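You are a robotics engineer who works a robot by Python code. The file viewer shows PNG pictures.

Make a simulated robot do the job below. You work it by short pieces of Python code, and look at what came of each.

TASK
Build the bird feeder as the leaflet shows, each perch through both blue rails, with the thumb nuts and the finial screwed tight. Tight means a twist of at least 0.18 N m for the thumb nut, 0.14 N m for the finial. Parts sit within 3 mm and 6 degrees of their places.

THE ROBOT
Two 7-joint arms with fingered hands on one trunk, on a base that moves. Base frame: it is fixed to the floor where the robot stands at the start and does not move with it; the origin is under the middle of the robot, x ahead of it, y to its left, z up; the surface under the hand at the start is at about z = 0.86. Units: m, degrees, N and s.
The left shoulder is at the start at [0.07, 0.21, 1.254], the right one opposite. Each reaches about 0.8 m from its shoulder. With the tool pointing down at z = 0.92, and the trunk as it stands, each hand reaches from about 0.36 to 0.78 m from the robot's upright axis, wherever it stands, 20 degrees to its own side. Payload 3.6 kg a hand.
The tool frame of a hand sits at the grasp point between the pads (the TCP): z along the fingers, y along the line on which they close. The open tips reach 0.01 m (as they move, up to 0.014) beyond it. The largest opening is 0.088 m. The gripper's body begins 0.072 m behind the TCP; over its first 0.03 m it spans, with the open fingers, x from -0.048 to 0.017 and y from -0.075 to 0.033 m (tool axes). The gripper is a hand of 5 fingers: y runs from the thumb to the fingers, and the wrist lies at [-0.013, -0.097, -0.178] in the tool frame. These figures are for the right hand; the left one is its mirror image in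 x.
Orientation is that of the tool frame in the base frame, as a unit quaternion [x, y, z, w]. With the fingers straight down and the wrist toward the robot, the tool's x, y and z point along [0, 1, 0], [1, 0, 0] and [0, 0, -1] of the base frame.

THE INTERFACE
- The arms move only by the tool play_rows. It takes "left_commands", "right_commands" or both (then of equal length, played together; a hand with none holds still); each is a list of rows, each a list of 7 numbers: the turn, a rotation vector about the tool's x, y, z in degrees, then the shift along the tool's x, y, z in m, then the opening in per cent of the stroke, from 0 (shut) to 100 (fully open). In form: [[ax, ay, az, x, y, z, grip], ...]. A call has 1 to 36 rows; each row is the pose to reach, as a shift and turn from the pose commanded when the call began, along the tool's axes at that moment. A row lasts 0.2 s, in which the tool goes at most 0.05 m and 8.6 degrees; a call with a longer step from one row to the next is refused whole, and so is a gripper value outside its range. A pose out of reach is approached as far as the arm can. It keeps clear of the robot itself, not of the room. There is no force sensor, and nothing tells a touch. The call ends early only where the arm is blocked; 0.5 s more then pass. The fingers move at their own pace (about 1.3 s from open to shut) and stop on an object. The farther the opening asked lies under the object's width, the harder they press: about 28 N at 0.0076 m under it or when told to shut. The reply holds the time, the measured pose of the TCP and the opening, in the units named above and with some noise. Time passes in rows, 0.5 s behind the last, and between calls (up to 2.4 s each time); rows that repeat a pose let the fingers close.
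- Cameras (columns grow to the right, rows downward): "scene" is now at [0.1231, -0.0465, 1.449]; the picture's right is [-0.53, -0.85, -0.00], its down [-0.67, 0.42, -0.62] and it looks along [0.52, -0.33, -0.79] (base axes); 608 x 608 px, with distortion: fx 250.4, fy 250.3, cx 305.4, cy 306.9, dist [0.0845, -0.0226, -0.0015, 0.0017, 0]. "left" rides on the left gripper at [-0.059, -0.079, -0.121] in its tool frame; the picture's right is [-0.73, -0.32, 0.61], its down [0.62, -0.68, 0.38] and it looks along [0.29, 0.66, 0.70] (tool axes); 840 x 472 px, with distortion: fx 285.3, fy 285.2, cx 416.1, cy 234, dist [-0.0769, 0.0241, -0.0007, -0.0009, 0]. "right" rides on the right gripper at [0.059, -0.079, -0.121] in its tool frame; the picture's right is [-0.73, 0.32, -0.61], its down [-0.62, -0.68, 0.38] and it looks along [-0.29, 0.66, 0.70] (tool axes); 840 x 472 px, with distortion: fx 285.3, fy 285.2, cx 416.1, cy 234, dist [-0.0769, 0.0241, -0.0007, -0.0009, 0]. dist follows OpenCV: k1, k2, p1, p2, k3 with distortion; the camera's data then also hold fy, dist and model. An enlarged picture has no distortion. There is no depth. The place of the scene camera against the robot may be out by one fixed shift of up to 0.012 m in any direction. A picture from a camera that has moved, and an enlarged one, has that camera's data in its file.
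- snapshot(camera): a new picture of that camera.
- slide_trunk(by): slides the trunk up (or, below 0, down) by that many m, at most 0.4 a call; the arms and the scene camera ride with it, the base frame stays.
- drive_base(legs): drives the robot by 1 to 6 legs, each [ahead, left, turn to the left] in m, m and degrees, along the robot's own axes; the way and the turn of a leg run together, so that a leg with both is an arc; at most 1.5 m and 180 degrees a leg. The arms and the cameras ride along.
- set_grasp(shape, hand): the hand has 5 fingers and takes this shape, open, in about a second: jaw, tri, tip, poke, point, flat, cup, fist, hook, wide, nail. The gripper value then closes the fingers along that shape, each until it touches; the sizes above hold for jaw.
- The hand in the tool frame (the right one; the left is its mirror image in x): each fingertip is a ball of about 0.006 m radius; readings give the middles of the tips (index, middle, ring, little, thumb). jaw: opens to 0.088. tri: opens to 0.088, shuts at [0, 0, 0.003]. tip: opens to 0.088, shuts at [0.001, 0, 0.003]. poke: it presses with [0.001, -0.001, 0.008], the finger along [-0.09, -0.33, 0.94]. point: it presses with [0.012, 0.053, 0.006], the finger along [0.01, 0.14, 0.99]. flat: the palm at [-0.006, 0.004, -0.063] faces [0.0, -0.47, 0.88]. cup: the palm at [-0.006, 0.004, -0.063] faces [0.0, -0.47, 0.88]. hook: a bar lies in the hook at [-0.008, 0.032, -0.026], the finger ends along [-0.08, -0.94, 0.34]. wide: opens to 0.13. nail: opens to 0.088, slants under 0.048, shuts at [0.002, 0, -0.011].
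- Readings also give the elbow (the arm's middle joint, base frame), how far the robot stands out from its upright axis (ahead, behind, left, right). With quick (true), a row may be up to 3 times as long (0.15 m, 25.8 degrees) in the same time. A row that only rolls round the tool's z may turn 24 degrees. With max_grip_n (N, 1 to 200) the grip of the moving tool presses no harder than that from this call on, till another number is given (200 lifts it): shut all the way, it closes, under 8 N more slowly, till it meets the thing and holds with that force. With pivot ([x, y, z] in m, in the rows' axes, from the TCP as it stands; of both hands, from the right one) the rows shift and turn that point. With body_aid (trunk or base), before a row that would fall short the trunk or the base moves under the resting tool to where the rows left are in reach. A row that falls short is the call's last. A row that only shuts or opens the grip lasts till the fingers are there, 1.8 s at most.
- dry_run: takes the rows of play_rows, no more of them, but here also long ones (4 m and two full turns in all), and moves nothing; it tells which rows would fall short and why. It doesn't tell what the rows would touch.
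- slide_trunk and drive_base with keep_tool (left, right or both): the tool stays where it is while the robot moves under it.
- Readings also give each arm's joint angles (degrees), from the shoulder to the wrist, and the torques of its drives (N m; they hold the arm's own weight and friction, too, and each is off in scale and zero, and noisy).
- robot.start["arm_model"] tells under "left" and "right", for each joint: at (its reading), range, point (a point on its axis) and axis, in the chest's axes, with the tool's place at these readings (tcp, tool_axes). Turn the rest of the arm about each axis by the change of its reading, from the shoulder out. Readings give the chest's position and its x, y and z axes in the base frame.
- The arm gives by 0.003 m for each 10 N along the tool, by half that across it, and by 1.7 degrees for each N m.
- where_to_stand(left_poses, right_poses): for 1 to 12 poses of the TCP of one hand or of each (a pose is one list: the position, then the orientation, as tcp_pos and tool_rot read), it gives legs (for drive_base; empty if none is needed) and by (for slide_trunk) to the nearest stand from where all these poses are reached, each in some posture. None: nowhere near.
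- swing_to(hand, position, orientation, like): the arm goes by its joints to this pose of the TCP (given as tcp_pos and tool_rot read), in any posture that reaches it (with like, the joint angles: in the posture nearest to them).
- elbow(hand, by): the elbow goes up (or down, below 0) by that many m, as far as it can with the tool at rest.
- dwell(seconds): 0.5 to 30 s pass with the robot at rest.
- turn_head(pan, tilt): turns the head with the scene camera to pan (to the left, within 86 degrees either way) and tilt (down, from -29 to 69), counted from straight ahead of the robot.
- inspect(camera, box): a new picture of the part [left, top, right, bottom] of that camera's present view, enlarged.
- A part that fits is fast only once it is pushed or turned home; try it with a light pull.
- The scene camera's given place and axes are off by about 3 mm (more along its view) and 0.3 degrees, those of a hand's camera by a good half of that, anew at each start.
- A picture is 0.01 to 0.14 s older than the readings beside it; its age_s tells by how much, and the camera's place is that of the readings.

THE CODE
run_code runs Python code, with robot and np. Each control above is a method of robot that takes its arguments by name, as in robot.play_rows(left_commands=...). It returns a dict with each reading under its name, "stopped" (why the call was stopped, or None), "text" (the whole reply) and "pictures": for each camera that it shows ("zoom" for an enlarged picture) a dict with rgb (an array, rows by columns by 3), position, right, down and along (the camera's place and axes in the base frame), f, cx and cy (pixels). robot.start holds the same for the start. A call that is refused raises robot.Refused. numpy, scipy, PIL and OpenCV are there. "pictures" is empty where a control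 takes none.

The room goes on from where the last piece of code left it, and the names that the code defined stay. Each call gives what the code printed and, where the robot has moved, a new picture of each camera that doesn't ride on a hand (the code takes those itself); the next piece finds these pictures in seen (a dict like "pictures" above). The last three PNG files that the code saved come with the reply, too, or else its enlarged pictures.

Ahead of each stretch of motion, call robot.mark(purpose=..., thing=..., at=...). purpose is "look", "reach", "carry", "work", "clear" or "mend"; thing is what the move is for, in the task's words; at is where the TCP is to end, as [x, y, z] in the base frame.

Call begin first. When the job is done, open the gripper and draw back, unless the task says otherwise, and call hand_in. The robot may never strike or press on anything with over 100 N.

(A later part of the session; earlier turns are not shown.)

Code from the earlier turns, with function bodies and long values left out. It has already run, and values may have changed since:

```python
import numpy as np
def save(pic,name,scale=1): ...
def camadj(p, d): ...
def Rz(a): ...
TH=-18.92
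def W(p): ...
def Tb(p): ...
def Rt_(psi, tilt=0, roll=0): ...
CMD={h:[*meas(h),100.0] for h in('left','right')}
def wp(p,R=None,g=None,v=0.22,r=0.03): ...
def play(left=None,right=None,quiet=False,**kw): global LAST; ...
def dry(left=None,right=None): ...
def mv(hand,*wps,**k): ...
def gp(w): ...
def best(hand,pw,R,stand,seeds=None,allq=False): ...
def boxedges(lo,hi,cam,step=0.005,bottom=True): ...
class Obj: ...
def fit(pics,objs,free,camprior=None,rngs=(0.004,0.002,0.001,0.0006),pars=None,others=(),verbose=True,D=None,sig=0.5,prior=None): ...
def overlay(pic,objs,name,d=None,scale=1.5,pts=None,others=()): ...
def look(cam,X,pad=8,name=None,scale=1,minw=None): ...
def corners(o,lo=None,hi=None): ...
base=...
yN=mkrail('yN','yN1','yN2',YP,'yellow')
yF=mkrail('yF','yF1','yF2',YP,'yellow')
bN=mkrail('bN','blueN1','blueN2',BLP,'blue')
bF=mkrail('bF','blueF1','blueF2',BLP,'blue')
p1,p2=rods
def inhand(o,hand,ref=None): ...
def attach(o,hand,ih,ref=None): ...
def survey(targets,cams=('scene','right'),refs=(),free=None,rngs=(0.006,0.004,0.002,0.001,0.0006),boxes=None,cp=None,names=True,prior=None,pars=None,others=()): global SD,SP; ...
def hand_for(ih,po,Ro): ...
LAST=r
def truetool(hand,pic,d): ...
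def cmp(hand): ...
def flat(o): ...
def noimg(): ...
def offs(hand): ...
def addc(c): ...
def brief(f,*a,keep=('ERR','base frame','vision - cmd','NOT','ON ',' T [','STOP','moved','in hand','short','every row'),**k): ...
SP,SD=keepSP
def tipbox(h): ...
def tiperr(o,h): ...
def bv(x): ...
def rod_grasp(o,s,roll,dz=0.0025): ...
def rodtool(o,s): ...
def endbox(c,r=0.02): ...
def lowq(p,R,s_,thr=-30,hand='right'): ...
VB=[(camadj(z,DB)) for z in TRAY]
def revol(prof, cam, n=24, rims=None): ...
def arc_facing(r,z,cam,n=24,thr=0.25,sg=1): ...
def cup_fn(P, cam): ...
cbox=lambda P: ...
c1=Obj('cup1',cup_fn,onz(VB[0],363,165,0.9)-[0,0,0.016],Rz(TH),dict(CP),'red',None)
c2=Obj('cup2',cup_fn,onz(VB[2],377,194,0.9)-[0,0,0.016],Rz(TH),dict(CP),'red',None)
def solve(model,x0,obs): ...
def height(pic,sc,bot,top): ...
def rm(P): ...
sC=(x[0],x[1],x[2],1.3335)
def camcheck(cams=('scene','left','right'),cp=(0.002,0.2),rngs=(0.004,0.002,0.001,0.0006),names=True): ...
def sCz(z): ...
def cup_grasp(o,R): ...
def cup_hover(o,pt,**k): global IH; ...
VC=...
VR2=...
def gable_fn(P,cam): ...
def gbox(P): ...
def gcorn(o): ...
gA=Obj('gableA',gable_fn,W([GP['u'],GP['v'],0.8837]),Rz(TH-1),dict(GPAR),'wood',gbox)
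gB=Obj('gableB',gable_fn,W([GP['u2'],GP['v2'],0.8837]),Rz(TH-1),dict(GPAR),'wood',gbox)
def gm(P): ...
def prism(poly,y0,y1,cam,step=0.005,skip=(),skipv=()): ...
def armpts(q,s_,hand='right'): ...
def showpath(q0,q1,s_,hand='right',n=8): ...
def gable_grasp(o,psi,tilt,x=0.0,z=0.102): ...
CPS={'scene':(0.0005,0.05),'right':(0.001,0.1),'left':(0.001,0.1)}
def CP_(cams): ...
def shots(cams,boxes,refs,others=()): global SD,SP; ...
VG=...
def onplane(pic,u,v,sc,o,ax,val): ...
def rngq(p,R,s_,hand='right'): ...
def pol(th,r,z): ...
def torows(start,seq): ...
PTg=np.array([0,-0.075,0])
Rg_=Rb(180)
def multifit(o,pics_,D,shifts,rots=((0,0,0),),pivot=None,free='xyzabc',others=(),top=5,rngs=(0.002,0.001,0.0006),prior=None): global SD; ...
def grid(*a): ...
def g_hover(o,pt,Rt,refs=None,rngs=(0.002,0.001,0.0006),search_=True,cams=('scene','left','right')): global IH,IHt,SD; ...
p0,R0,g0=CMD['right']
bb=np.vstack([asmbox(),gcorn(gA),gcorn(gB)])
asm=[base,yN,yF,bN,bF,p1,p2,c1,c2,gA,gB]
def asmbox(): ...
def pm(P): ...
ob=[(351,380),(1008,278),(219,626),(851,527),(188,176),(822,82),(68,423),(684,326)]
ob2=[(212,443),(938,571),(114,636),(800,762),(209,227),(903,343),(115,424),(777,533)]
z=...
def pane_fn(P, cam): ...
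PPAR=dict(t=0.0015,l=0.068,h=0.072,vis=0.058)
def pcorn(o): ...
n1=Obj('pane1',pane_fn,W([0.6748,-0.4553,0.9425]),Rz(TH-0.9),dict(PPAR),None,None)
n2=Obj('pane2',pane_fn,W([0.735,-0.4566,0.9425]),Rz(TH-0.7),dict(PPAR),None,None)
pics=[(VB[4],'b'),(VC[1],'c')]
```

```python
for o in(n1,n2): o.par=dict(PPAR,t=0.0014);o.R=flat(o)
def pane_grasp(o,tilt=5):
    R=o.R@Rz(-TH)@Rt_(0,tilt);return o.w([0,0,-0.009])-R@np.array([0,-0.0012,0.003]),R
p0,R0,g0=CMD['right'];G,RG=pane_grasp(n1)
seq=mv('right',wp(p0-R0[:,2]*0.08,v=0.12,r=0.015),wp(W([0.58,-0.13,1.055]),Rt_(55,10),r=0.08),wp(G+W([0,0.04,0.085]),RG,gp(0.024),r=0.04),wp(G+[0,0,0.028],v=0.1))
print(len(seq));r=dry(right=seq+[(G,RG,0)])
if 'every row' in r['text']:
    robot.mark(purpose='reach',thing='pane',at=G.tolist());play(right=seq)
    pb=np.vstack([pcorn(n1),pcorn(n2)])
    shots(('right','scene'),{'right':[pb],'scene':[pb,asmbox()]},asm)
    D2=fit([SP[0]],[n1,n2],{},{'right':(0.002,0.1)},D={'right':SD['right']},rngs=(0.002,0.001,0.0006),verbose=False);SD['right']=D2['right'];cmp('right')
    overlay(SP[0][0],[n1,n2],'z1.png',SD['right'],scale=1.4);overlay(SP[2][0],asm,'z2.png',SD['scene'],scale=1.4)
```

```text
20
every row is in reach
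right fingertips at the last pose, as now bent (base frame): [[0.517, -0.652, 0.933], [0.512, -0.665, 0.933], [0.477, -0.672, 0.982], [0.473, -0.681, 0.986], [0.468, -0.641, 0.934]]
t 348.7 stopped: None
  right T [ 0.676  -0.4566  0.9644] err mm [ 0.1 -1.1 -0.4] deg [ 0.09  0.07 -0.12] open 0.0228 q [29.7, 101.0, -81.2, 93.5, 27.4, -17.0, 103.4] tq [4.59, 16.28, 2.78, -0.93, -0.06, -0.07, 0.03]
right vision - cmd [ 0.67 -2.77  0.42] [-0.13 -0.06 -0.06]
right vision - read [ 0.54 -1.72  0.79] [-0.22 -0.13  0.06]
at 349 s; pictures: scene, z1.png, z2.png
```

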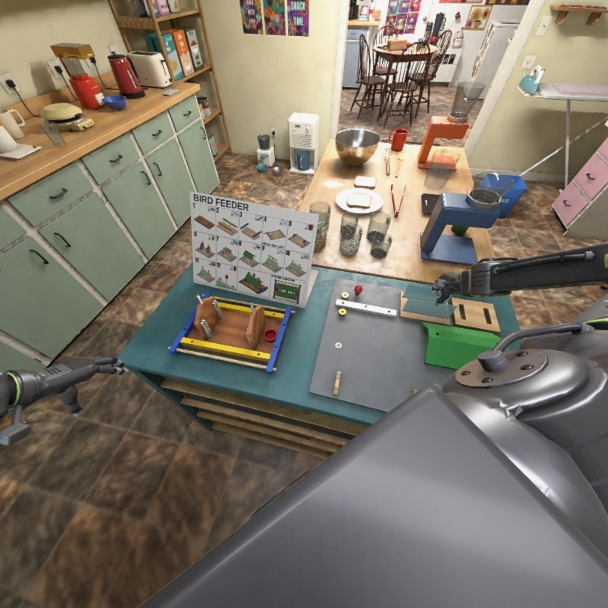

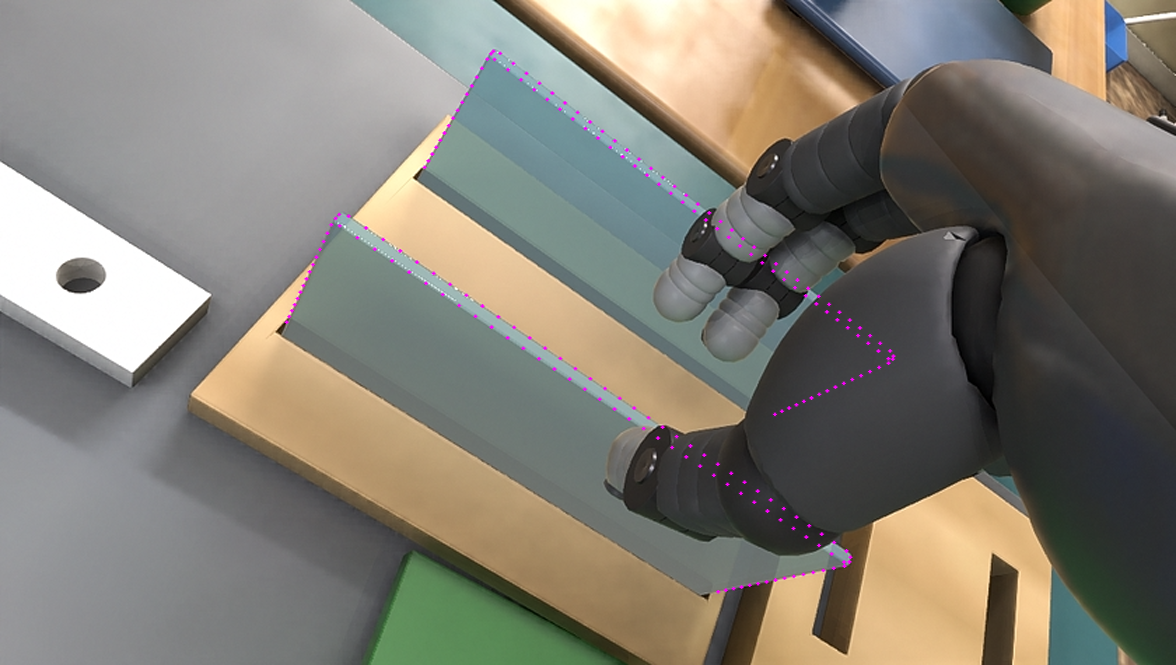

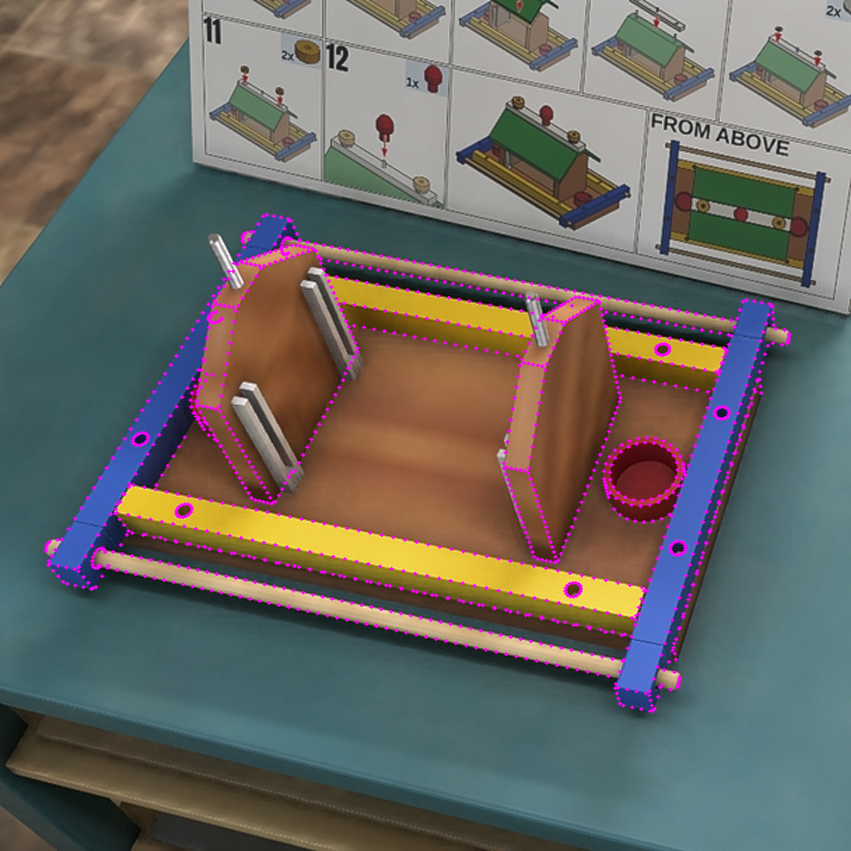

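```python
of=offs('right');G,RG=pane_grasp(n1);G=G-of*0.8
play(right=mv('right',wp(G,RG,gp(0.018),v=0.07))+[(G,RG,gp(0.018)),(G,RG,0)],max_grip_n=7);print(LAST['right_fingertips'])
IHt=inhand(n1,'right',ref=(G+of*0.8,RG))
robot.mark(purpose='carry',thing='pane',at=base.w([0.036,0,0.078]).tolist())
play(right=mv('right',wp(G+[0,0,0.014],v=0.04,r=0),wp(G+[0,0,0.04],v=0.1)))
attach(n1,'right',IHt,ref=(CMD['right'][0]+of*0.8,RG));n1.par['vis']=0.06
shots(('right','scene'),{'right':[pcorn(n1)],'scene':[pcorn(n1),asmbox()]},asm);SD['right'][:3]+=W([0.0005,-0.0015,0.0005])
tt=truetool('right',SP[0][0],SD['right'])
multifit(n1,SP[:2],SD,grid([-.0015,0,.0015],[-0.001,0,0.001],[0]),grid([0],[-2,0,2],[-3,-1.5,0,1.5,3]),pivot=tt[0]);IHt=inhand(n1,'right',ref=tt)
n1.par['vis']=1
overlay(SP[0][0],[n1],'z1.png',SD['right'],scale=1.4);overlay(SP[1][0],[n1],'z2.png',SD['scene'],scale=1.4);
```

```text
t 352.2 stopped: None
  right T [ 0.6749 -0.4539  0.9362] err mm [-0.4 -0.6 -0.2] deg [-0.07  0.05 -0.12] open 0.0 q [32.2, 96.9, -85.7, 90.5, 19.0, -17.2, 111.1] tq [5.04, 17.37, 2.59, -0.98, -0.11, -0.05, 0.06]
[[0.0068, 0.0056, 0.0032], [-0.008, 0.0049, 0.0041], [-0.0211, -0.0064, -0.0532], [-0.0304, -0.006, -0.058], [0.0002, -0.0076, 0.0015]]
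pane1 in hand [ 0.8 -1.2 -6. ] [ 0.  0. -5.]
t 353.6 stopped: None
  right T [ 0.6745 -0.4545  0.9766] err mm [-0.8 -1.2  0.2] deg [-0.07  0.05 -0.12] open 0.0 q [28.9, 102.8, -79.3, 95.8, 29.9, -18.0, 101.3] tq [3.34, 17.77, 3.22, -1.39, -0.08, 0.03, -0.05]
pane1 T[ 0.6738 -0.4553  0.9819] yaw -4.66 ry 2.50 rx -1.71 scores [165, 165, 164, 166, 166]
pane1 in hand [ 1.2 -0.4 -3.9] [-3.92  2.23 -6.53]
at 354 s; pictures: scene, z1.png, z2.png
```

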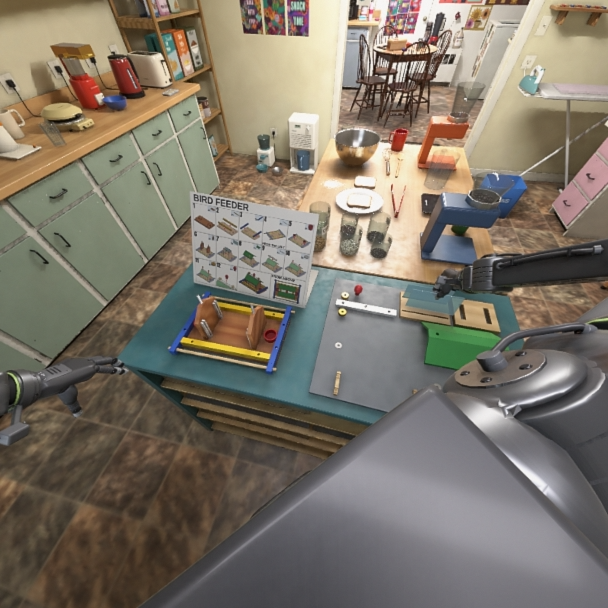

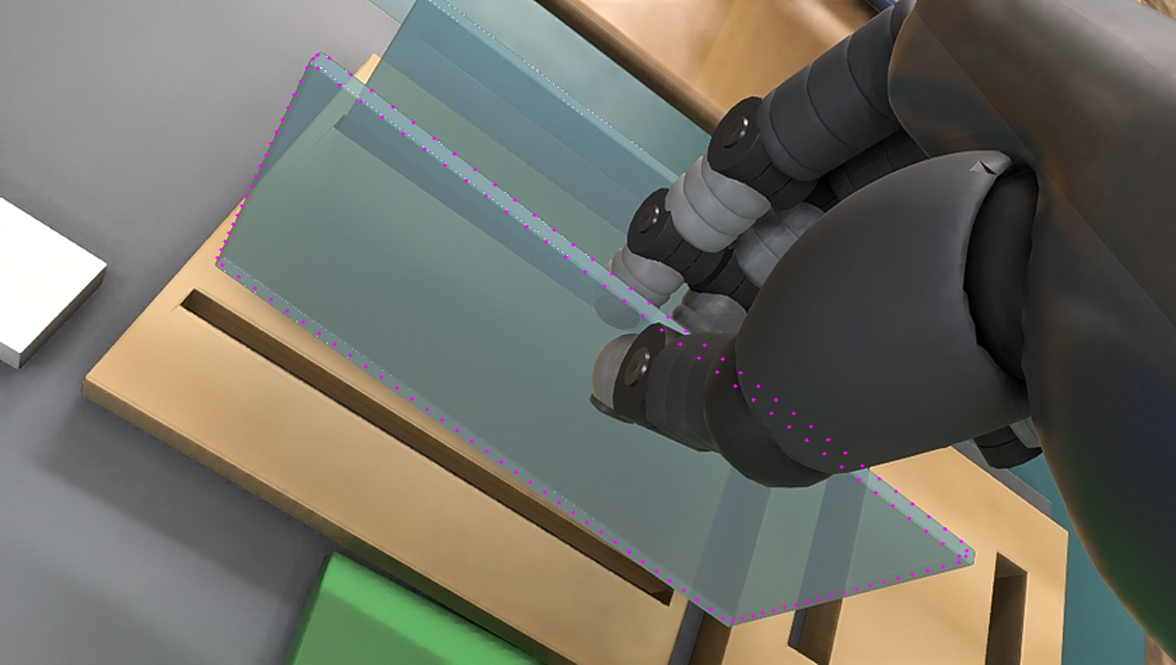

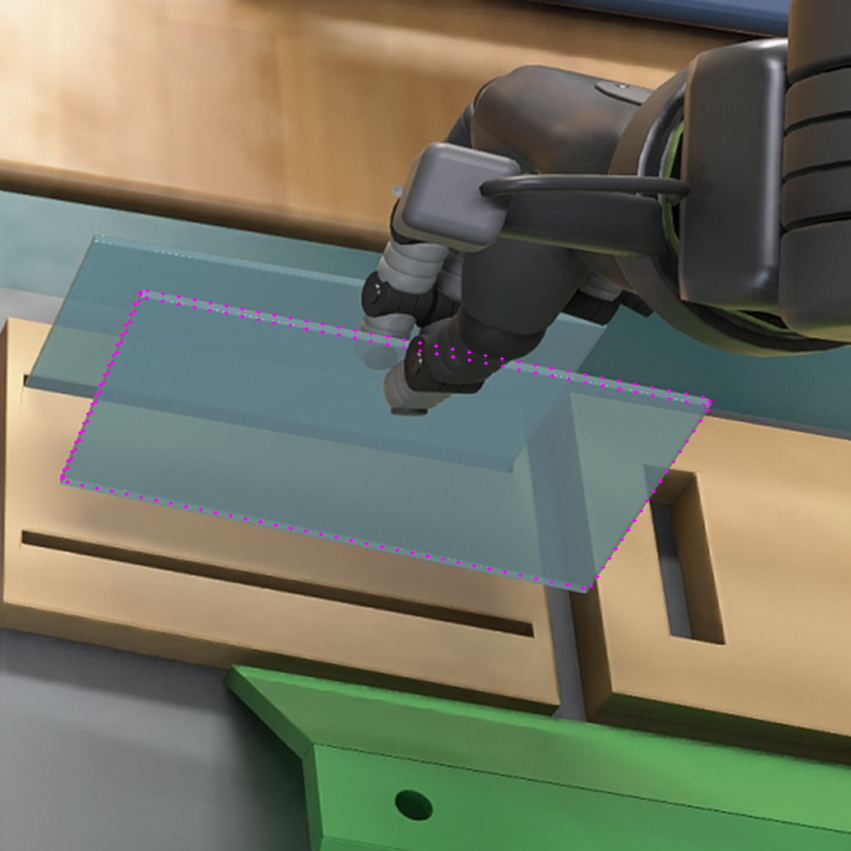

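```python
n1.par['h']=0.0735
fit(SP[:2],[n1],{n1:'xyzabc'},{'right':(0.001,0.05)},pars={n1:['h']},D=SD,rngs=(0.001,0.0006,0.0005));hP_=round(n1.par['h'],4);print(hP_)
n2.par['h']=hP_
IHt=inhand(n1,'right',ref=truetool('right',SP[0][0],SD['right']));IH=IHt
def groove(g,s): return g.w([s*0.036,-0.006,0.079])      # top of the groove at the gable's face, s: +1 far for gA
def pane_goal(far,zb):
    # pose of a pane whose bottom edge is zb over the board
    s=1 if far else -1;a=groove(gA,s);b_=groove(gB,-s);y=a-b_;y[2]=0;y/=np.linalg.norm(y);x=np.cross(y,[0,0,1])
    c=(a+b_)/2;c[2]=base.p[2]+zb+hP_;return c,np.array([x,y,[0,0,1]]).T
def p_hover(o,far,search_=True,cams=('scene','left','right'),rngs=(0.001,0.0006,0.0005)):
    global IH,SD,IHt
    attach(o,'right',IH);b=np.vstack([pcorn(o),corners(o,[-.01,-.085,-.11],[.01,.085,0])])
    shots(cams,{'scene':[b,asmbox()],'left':[b,asmbox()],'right':[b]},asm)
    zr=[p for p,c in SP if c=='right'][0];tt=truetool('right',zr,SD['right']);attach(o,'right',IHt,ref=tt)
    use=[SP[0],SP[2],SP[4]]
    if search_: brief(multifit,o,use,SD,grid([-0.001,0,.001],[0],[0]),grid([-1,0,1],[-1.5,0,1.5],[-1.5,0,1.5]),pivot=tt[0],others=asm,rngs=(0.0015,0.001,0.0006),keep=('scores',))
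    SD=fit(SP,[o]+asm,{o:'xyzabc'},CP_(cams),D=SD,rngs=rngs,verbose=False)
    for j,(p,c) in enumerate(use): overlay(p,[o]+asm,f'z{j+1}.png',SD[c],scale=1.3)
    IH=inhand(o,'right');IHt=brief(inhand,o,'right',ref=truetool('right',zr,SD['right']),keep=())
    c,Rg=pane_goal(far,0);X=np.array([[0,0.068,-hP_],[0,-0.068,-hP_],[0,0,0]]);x=(o.w(X)-(c+X@Rg.T))@Rg*1000;print(o);print('ERR left foot, right foot, top',x.round(2).tolist());return x
c,Rp=pane_goal(True,0.106);P,R=hand_for(IH,c,Rp);p0=CMD['right'][0];print(Tb(P))
seq=mv('right',wp(p0+W([-0.01,0.01,0.05]),v=0.12,r=0.03),wp(W([0.6,-0.2,1.07]),R,r=0.1),wp(P+W([0.005,-0.02,0.022]),r=0.015),wp(P,v=0.06),acc=0.35)
print(len(seq));r=dry(right=seq+[(P-[0,0,0.05],R,0),(P-[0,0,0.095],R,0)])
if 'every row' in r['text']: play(right=seq);x=p_hover(n1,True)
```

```text
right pane1 130 / 147 med px 0.12;   scene pane1 156 / 168 med px 0.15;
pane1 T[ 0.673  -0.4549  0.9827] yaw -4.63 ry 2.52 rx -1.64 {'h': np.float64(0.07336)}
  cam right [-2.26 -1.39  1.6 ] [ 0.105 -0.166 -0.01 ]
  sd [0.17 0.08 0.17 0.76 1.11 0.64 0.12 0.14 0.14 0.17 0.28 0.28]
0.0734
pane1 in hand [ 1.5 -1.2 -4.6] [-3.89  2.25 -6.46]
[0.5209 0.1112 1.0529]
20
every row is in reach
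right fingertips at the last pose, as now bent (base frame): [[0.536, -0.058, 0.956], [0.531, -0.072, 0.954], [0.515, -0.088, 1.01], [0.512, -0.098, 1.013], [0.522, -0.062, 0.956]]
t 359.1 stopped: None
  right T [0.5188 0.1095 1.0537] err mm [-2.1 -1.7  0.8] deg [0.   0.17 0.1 ] open 0.0 q [96.7, 21.1, -119.4, 87.3, 56.5, -73.6, 121.9] tq [22.33, 0.65, 3.84, -1.42, -0.26, -0.12, -0.04]
pane1 T[0.5196 0.1095 1.0581] yaw 0.77 ry 1.81 rx 1.57 scores [255, 309, 311, 311, 253]
pane1 in hand [-1.  -1.2 -5.3] [-3.1   4.18 -4.81]
pane1 T[0.5196 0.1096 1.0581] yaw 0.77 ry 1.83 rx 1.62
ERR left foot, right foot, top [[-3.38, -0.57, 108.39], [-1.12, -0.5, 104.55], [0.13, -2.57, 106.4]]
at 359 s; pictures: scene, z1.png, z2.png, z3.png
```

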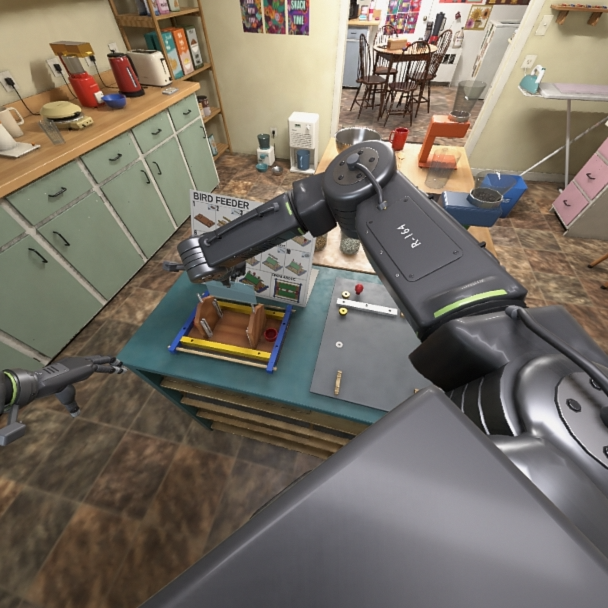

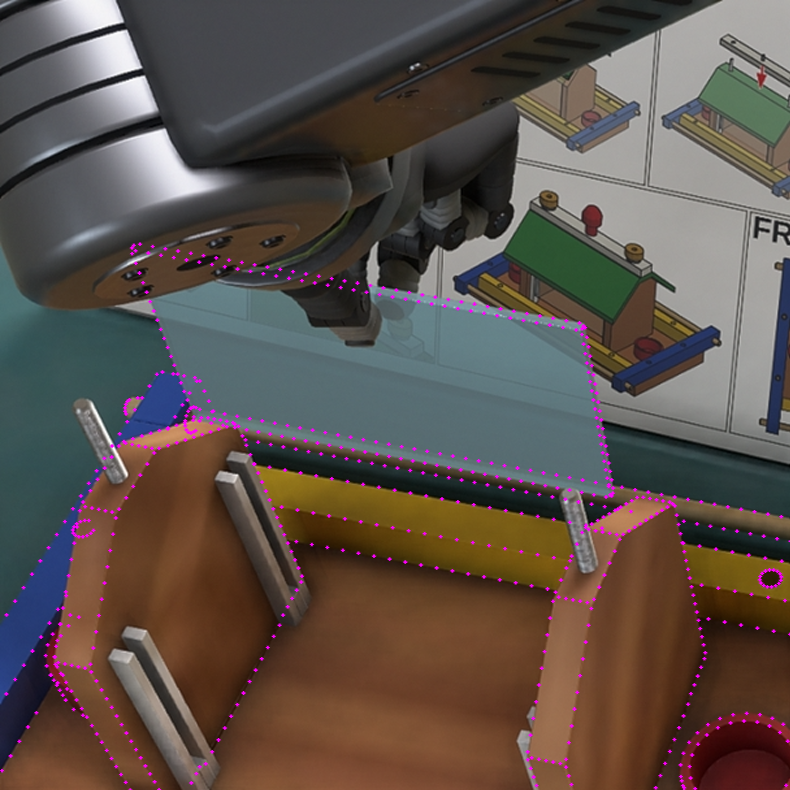

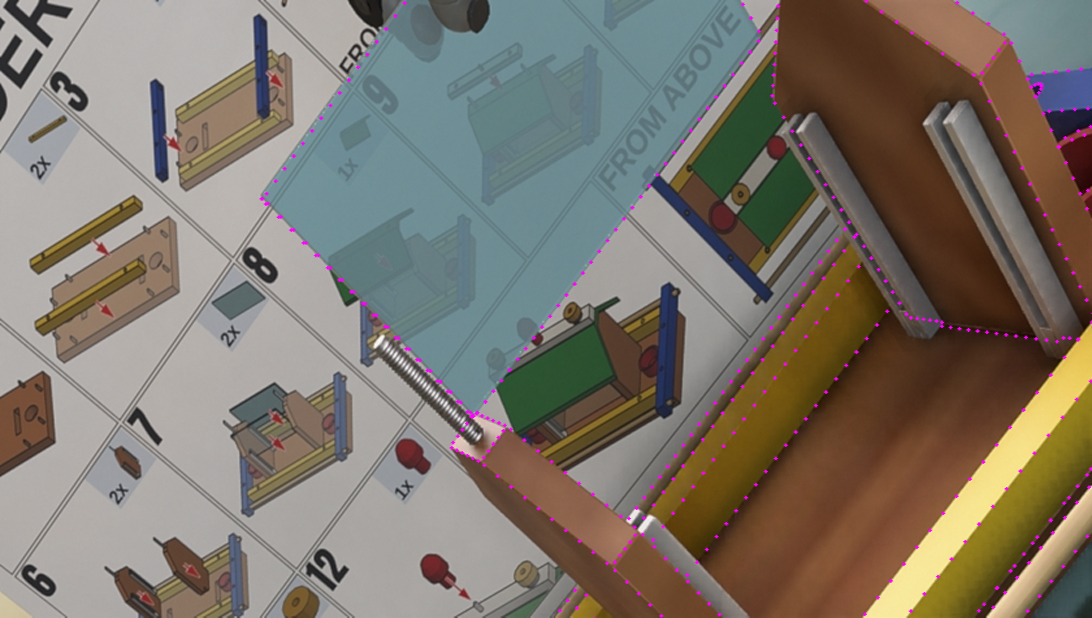

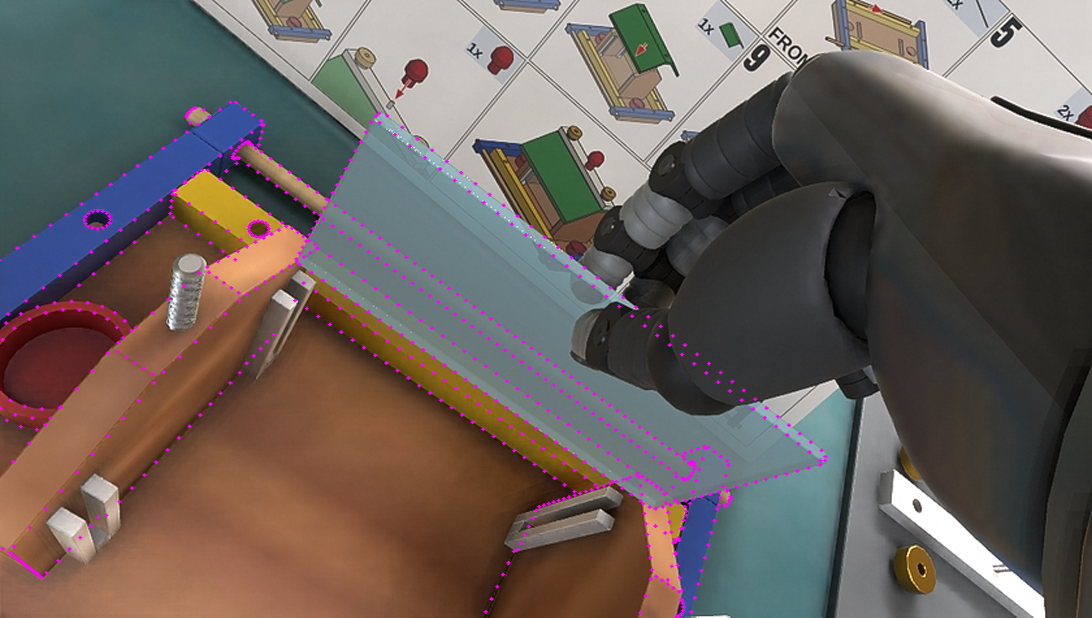

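```python
def ribpts(): return np.vstack([g.w([[s*x_,y_,0.0793] for s in(1,-1) for x_ in(0.0296,0.0336,0.0384,0.0424) for y_ in(-0.006,-0.0123)]) for g in(gA,gB)])
def p_move(zb,far,d=(0,0,0),v=0.02):
    c,Rp=pane_goal(far,zb);P,R=hand_for(IH,c+bv(d),Rp);dz=CMD['right'][0][2]-P[2]
    play(right=mv('right',wp(P+[0,0,dz*0.6],R,v=v,r=0.002),wp(P,v=v),wmax=8),quiet=True)
p_move(0.0995,True);x=p_hover(n1,True)
z=look('right',groove(gB,-1)+np.array([[a,b_,c_] for a in(-.012,.012) for b_ in(-.012,.012) for c_ in(-.01,.025)]));overlay(z,[n1],'z1.png',SD['right'],scale=1.2,pts=ribpts())
z=look('right',groove(gA,1)+np.array([[a,b_,c_] for a in(-.012,.012) for b_ in(-.012,.012) for c_ in(-.01,.025)]));overlay(z,[n1],'z2.png',SD['right'],scale=1.2,pts=ribpts());
```

```text
pane1 T[0.5196 0.1135 1.0517] yaw -0.31 ry 0.05 rx 0.89 scores [303, 303, 301, 303, 265]
pane1 in hand [ 0.4 -0.9 -5.8] [-3.15  4.22 -3.86]
pane1 T[0.5196 0.1135 1.0517] yaw -0.27 ry 0.04 rx 0.95
ERR left foot, right foot, top [[0.16, 2.57, 101.2], [0.06, 2.59, 98.95], [0.16, 1.37, 100.06]]
at 360 s; pictures: scene, z3.png, z1.png, z2.png
```

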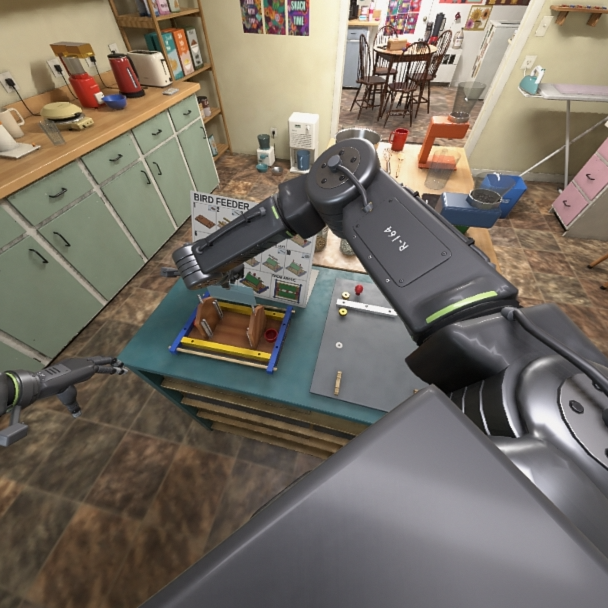

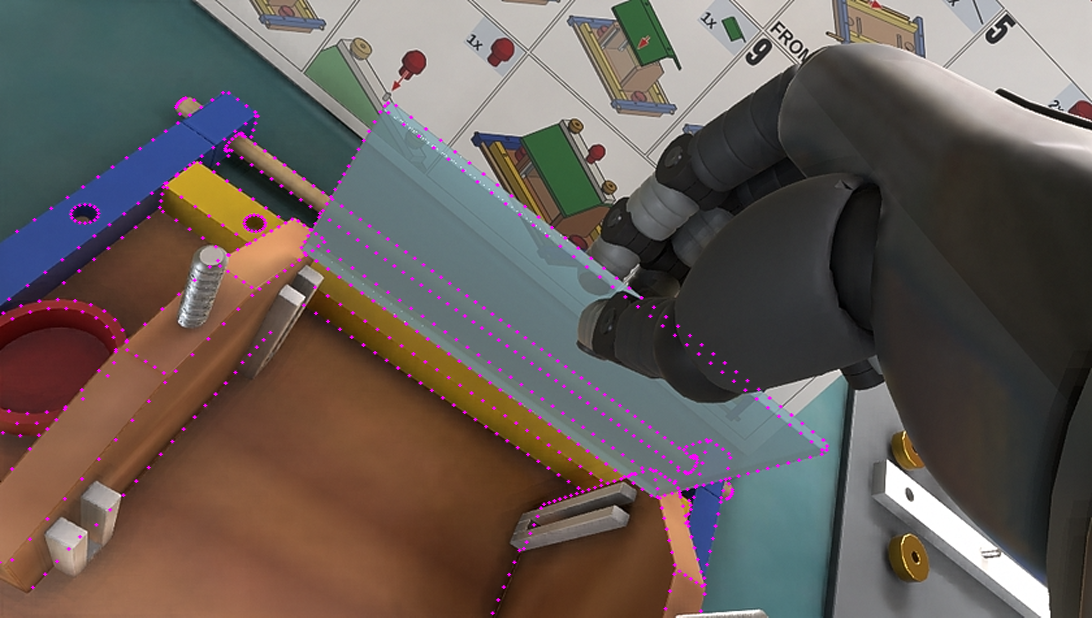

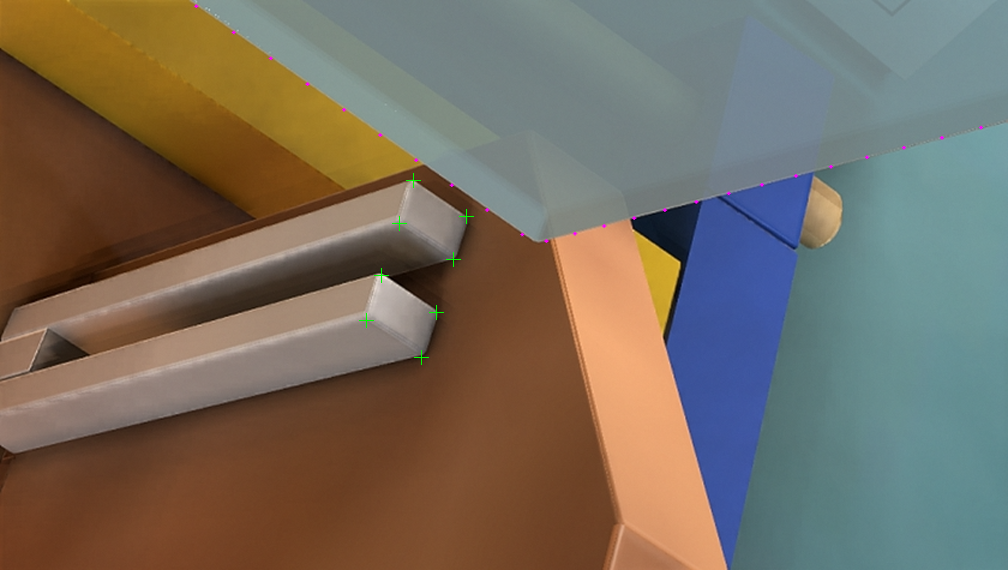

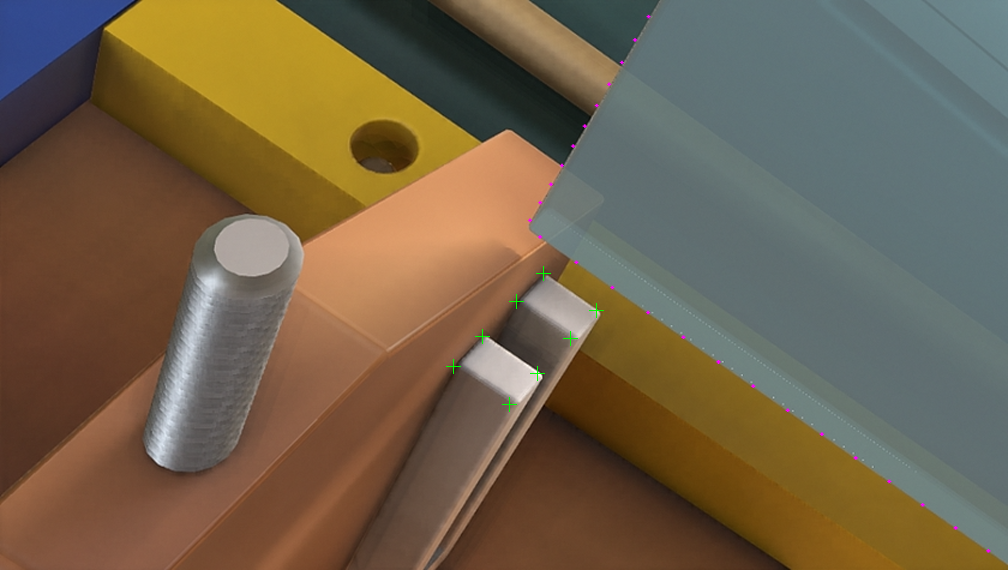

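```python
p_move(0.0990,True,v=0.012);x=p_hover(n1,True)
if np.abs(x[:2,1]).max()<0.8 and np.abs(x[:2,0]).max()<1.5:
    p_move(0.0825,True,v=0.025);x=p_hover(n1,True)
noimg()
```

```text
pane1 T[0.52   0.1125 1.0511] yaw -0.20 ry -0.17 rx 0.02 scores [309, 309, 309, 309, 265]
pane1 in hand [ 0.8 -0.2 -6. ] [-3.13  4.1  -3.82]
pane1 T[0.5201 0.1126 1.051 ] yaw -0.22 ry -0.12 rx 0.04
ERR left foot, right foot, top [[0.82, 0.48, 99.4], [0.84, 0.48, 99.31], [0.68, 0.43, 99.36]]
pane1 T[0.5194 0.1103 1.033 ] yaw -1.18 ry 0.11 rx -0.19 scores [286, 285, 218, 231, 286]
pane1 in hand [-1.1 -0.4 -5. ] [-4.26  4.25 -4.17]
pane1 T[0.5195 0.1103 1.033 ] yaw -1.34 ry 0.23 rx -0.27
ERR left foot, right foot, top [[1.03, -2.19, 81.06], [-1.61, -2.17, 81.69], [0.01, -1.84, 81.37]]
at 363 s; pictures: scene, z2.png, z3.png, z1.png
```

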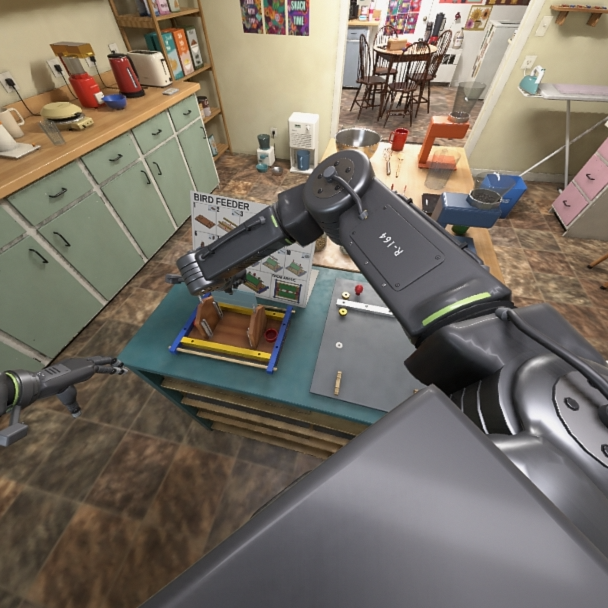

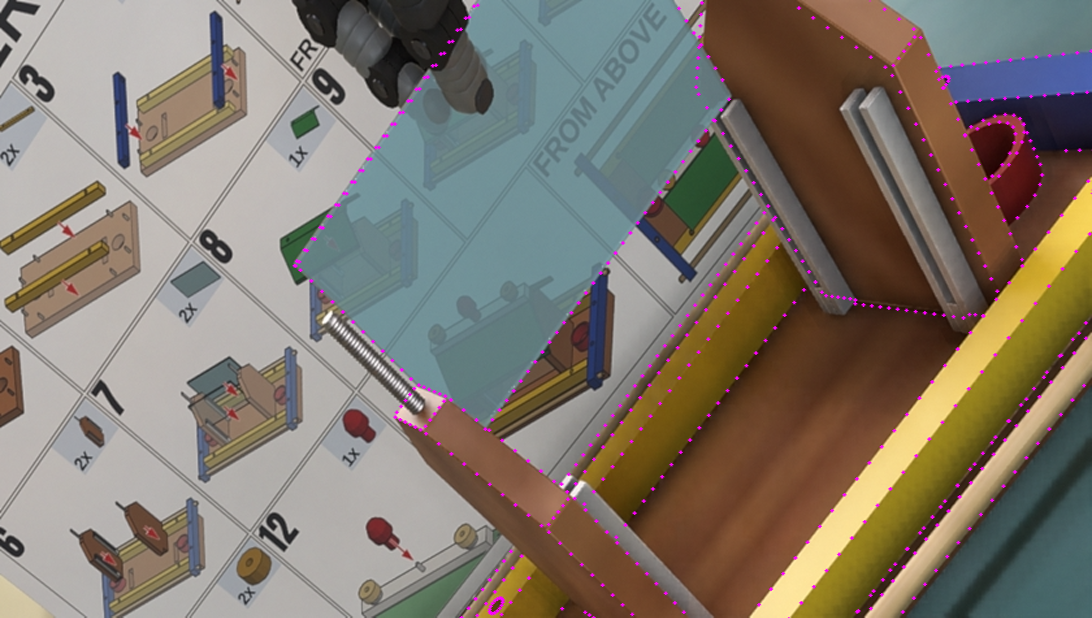

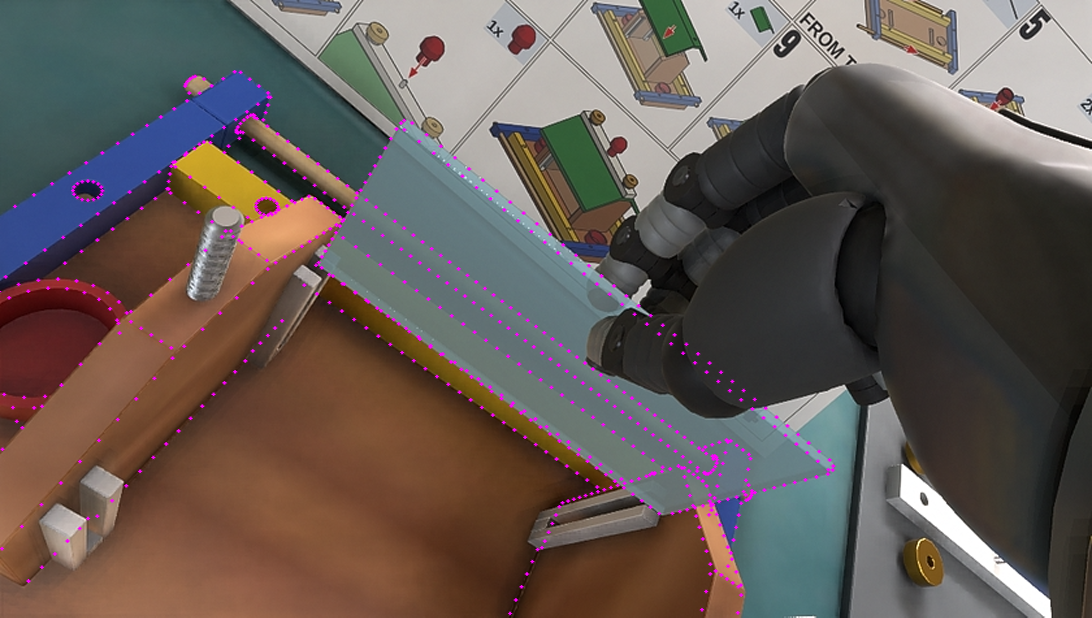

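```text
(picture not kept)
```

```python
p_move(0.0815,True,d=(0,-0.0005,0),v=0.01);x=p_hover(n1,True);noimg()
```

```text
pane1 T[0.519  0.1119 1.0333] yaw -0.39 ry -0.10 rx -0.40 scores [313, 313, 313, 261, 313]
pane1 in hand [-0.8 -0.8 -5.2] [-4.41  4.13 -4.58]
pane1 T[0.519  0.1119 1.0333] yaw -0.39 ry -0.11 rx -0.40
ERR left foot, right foot, top [[-0.13, -0.74, 81.22], [-0.51, -0.74, 82.17], [-0.47, -0.22, 81.69]]
at 363 s; pictures: scene, z2.png, z3.png, z1.png
```

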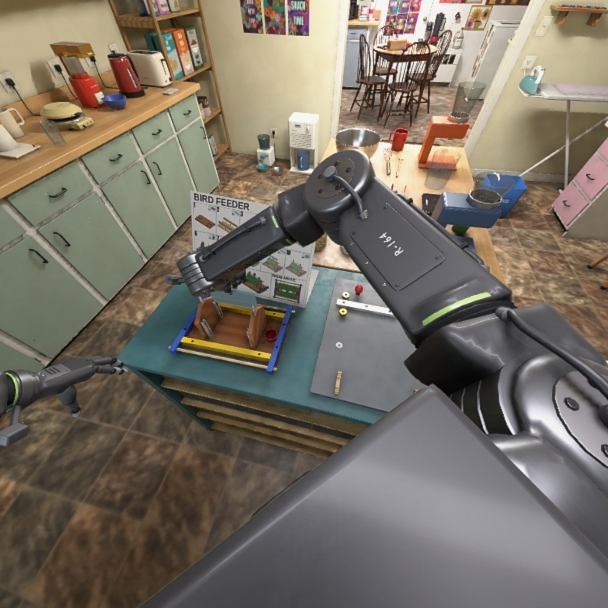

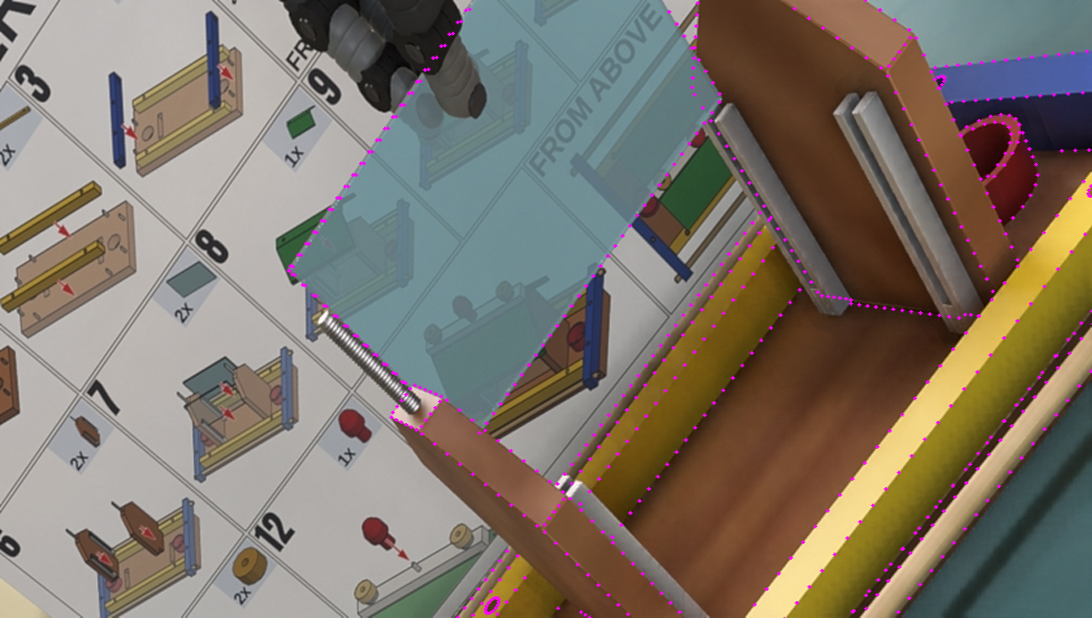

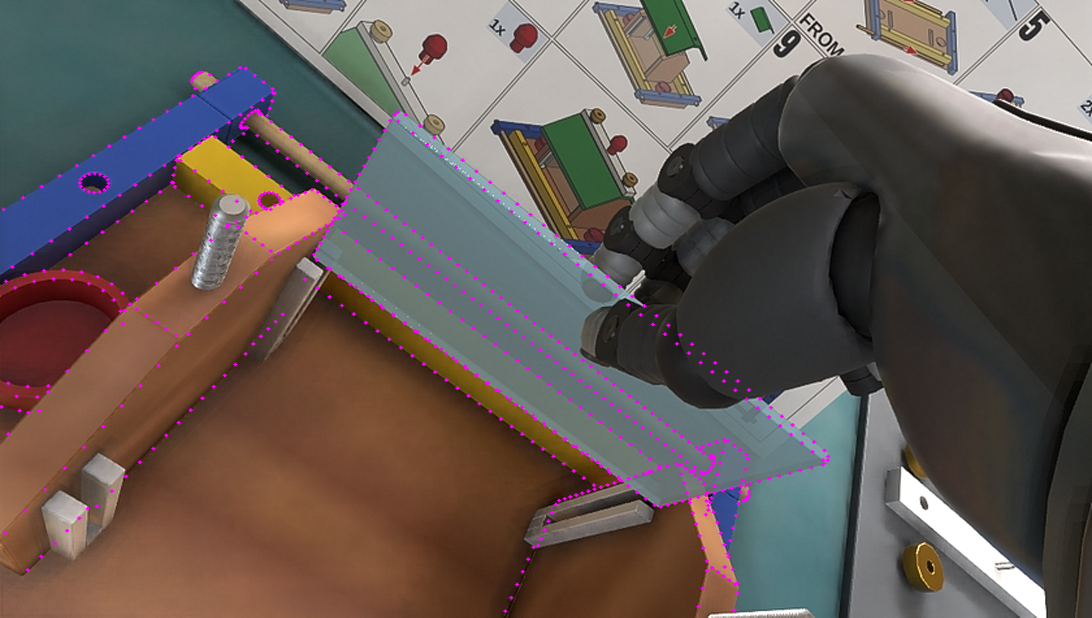

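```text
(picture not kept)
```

```python
p0=CMD['right'][0].copy();d=bv([0.0003,0.0008,0])
robot.mark(purpose='work',thing='pane',at=(p0-[0,0,0.07]).tolist())
play(right=mv('right',wp(p0+d-[0,0,0.001],v=0.008,r=0),wp(p0+d-[0,0,0.0058],v=0.008)));x=p_hover(n1,True);noimg()
```

```text
t 364.5 stopped: None
  right T [0.5195 0.1142 1.0224] err mm [-0.9  0.3 -0.1] deg [ 0.06  0.24 -0.07] open 0.0 q [94.9, 15.9, -124.8, 82.3, 56.5, -71.5, 124.1] tq [21.51, 0.03, 3.42, -1.46, -0.36, -0.14, 0.01]
pane1 T[0.5192 0.1134 1.0278] yaw -0.41 ry -0.02 rx -0.30 scores [310, 310, 310, 309, 309]
pane1 in hand [-0.  -0.9 -5.5] [-4.42  4.19 -4.48]
pane1 T[0.5191 0.1134 1.0279] yaw -0.40 ry -0.05 rx -0.29
ERR left foot, right foot, top [[-0.06, 0.91, 75.9], [-0.46, 0.91, 76.59], [-0.32, 1.29, 76.24]]
at 365 s; pictures: scene, z2.png, z3.png, z1.png
```

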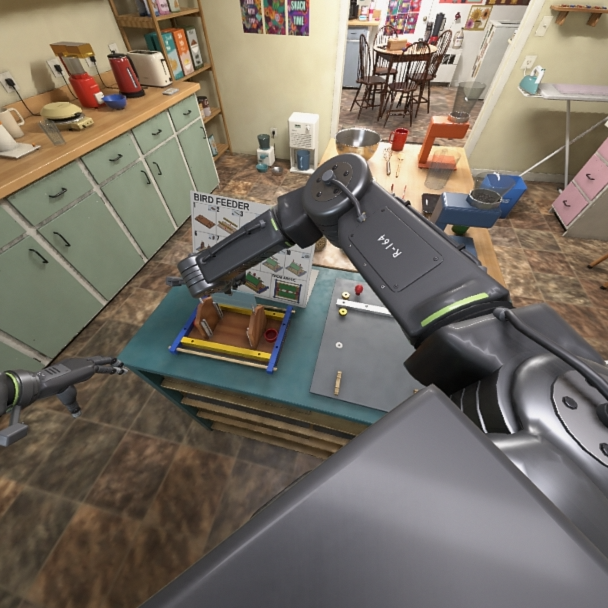

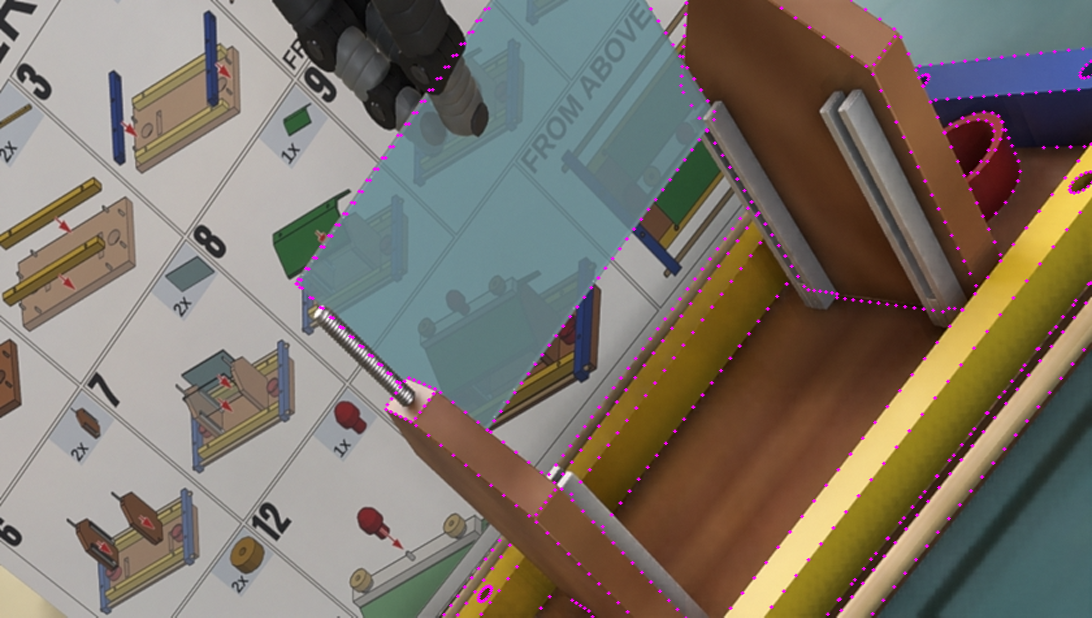

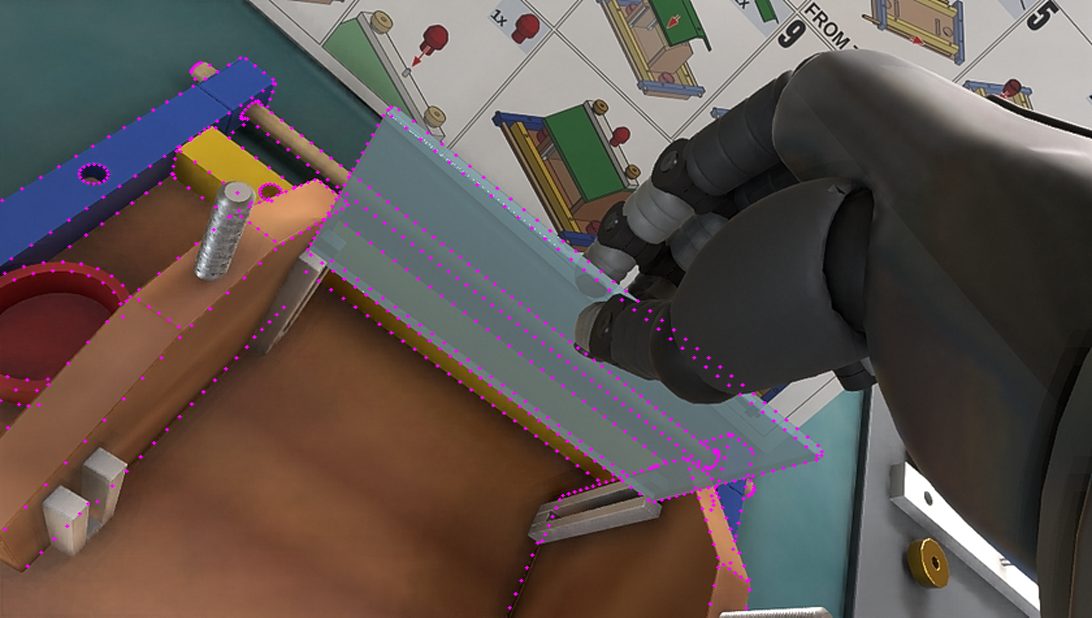

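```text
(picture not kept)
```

```python
p0=CMD['right'][0].copy()
play(right=mv('right',wp(p0+bv([0.0002,-0.0006,-0.032]),v=0.035)),max_grip_n=4,quiet=True);x=p_hover(n1,True)
if np.abs(x[:,1]).max()<2.5 and abs(x[2,2]-44)<3:
    p0=CMD['right'][0].copy()
    play(right=mv('right',wp(p0+bv([-x[2,0]*0.0007,-x[2,1]*0.0007,-(x[2,2]-14)/1000]),v=0.035)));x=p_hover(n1,True)
```

```text
pane1 T[0.5204 0.1127 0.9963] yaw -0.69 ry 0.64 rx 0.32 scores [255, 269, 274, 282, 193]
pane1 in hand [-0.2  0.2 -5.8] [-4.77  4.86 -3.87]
pane1 T[0.5204 0.1127 0.9963] yaw -0.70 ry 0.65 rx 0.34
ERR left foot, right foot, top [[0.69, 0.95, 45.02], [-0.42, 0.96, 44.22], [0.96, 0.51, 44.61]]
t 367.4 stopped: None
  right T [0.5218 0.1128 0.9596] err mm [ 1.9 -0.2 -0.2] deg [ 0.09  0.08 -0.08] open 0.0003 q [87.3, 12.9, -127.3, 75.2, 52.2, -67.2, 127.0] tq [21.46, -0.55, 3.2, -1.23, -0.33, -0.19, 0.08]
pane1 T[0.5193 0.1118 0.9645] yaw -0.43 ry 0.05 rx 0.07 scores [226, 224, 223, 224, 227]
pane1 in hand [-0.8 -0.4 -4.9] [-4.55  4.31 -4.18]
pane1 T[0.5193 0.1118 0.9646] yaw -0.52 ry 0.08 rx 0.01
ERR left foot, right foot, top [[0.04, -0.35, 12.96], [-0.64, -0.34, 12.94], [-0.2, -0.36, 12.95]]
at 367 s; pictures: scene, z1.png, z2.png, z3.png
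```

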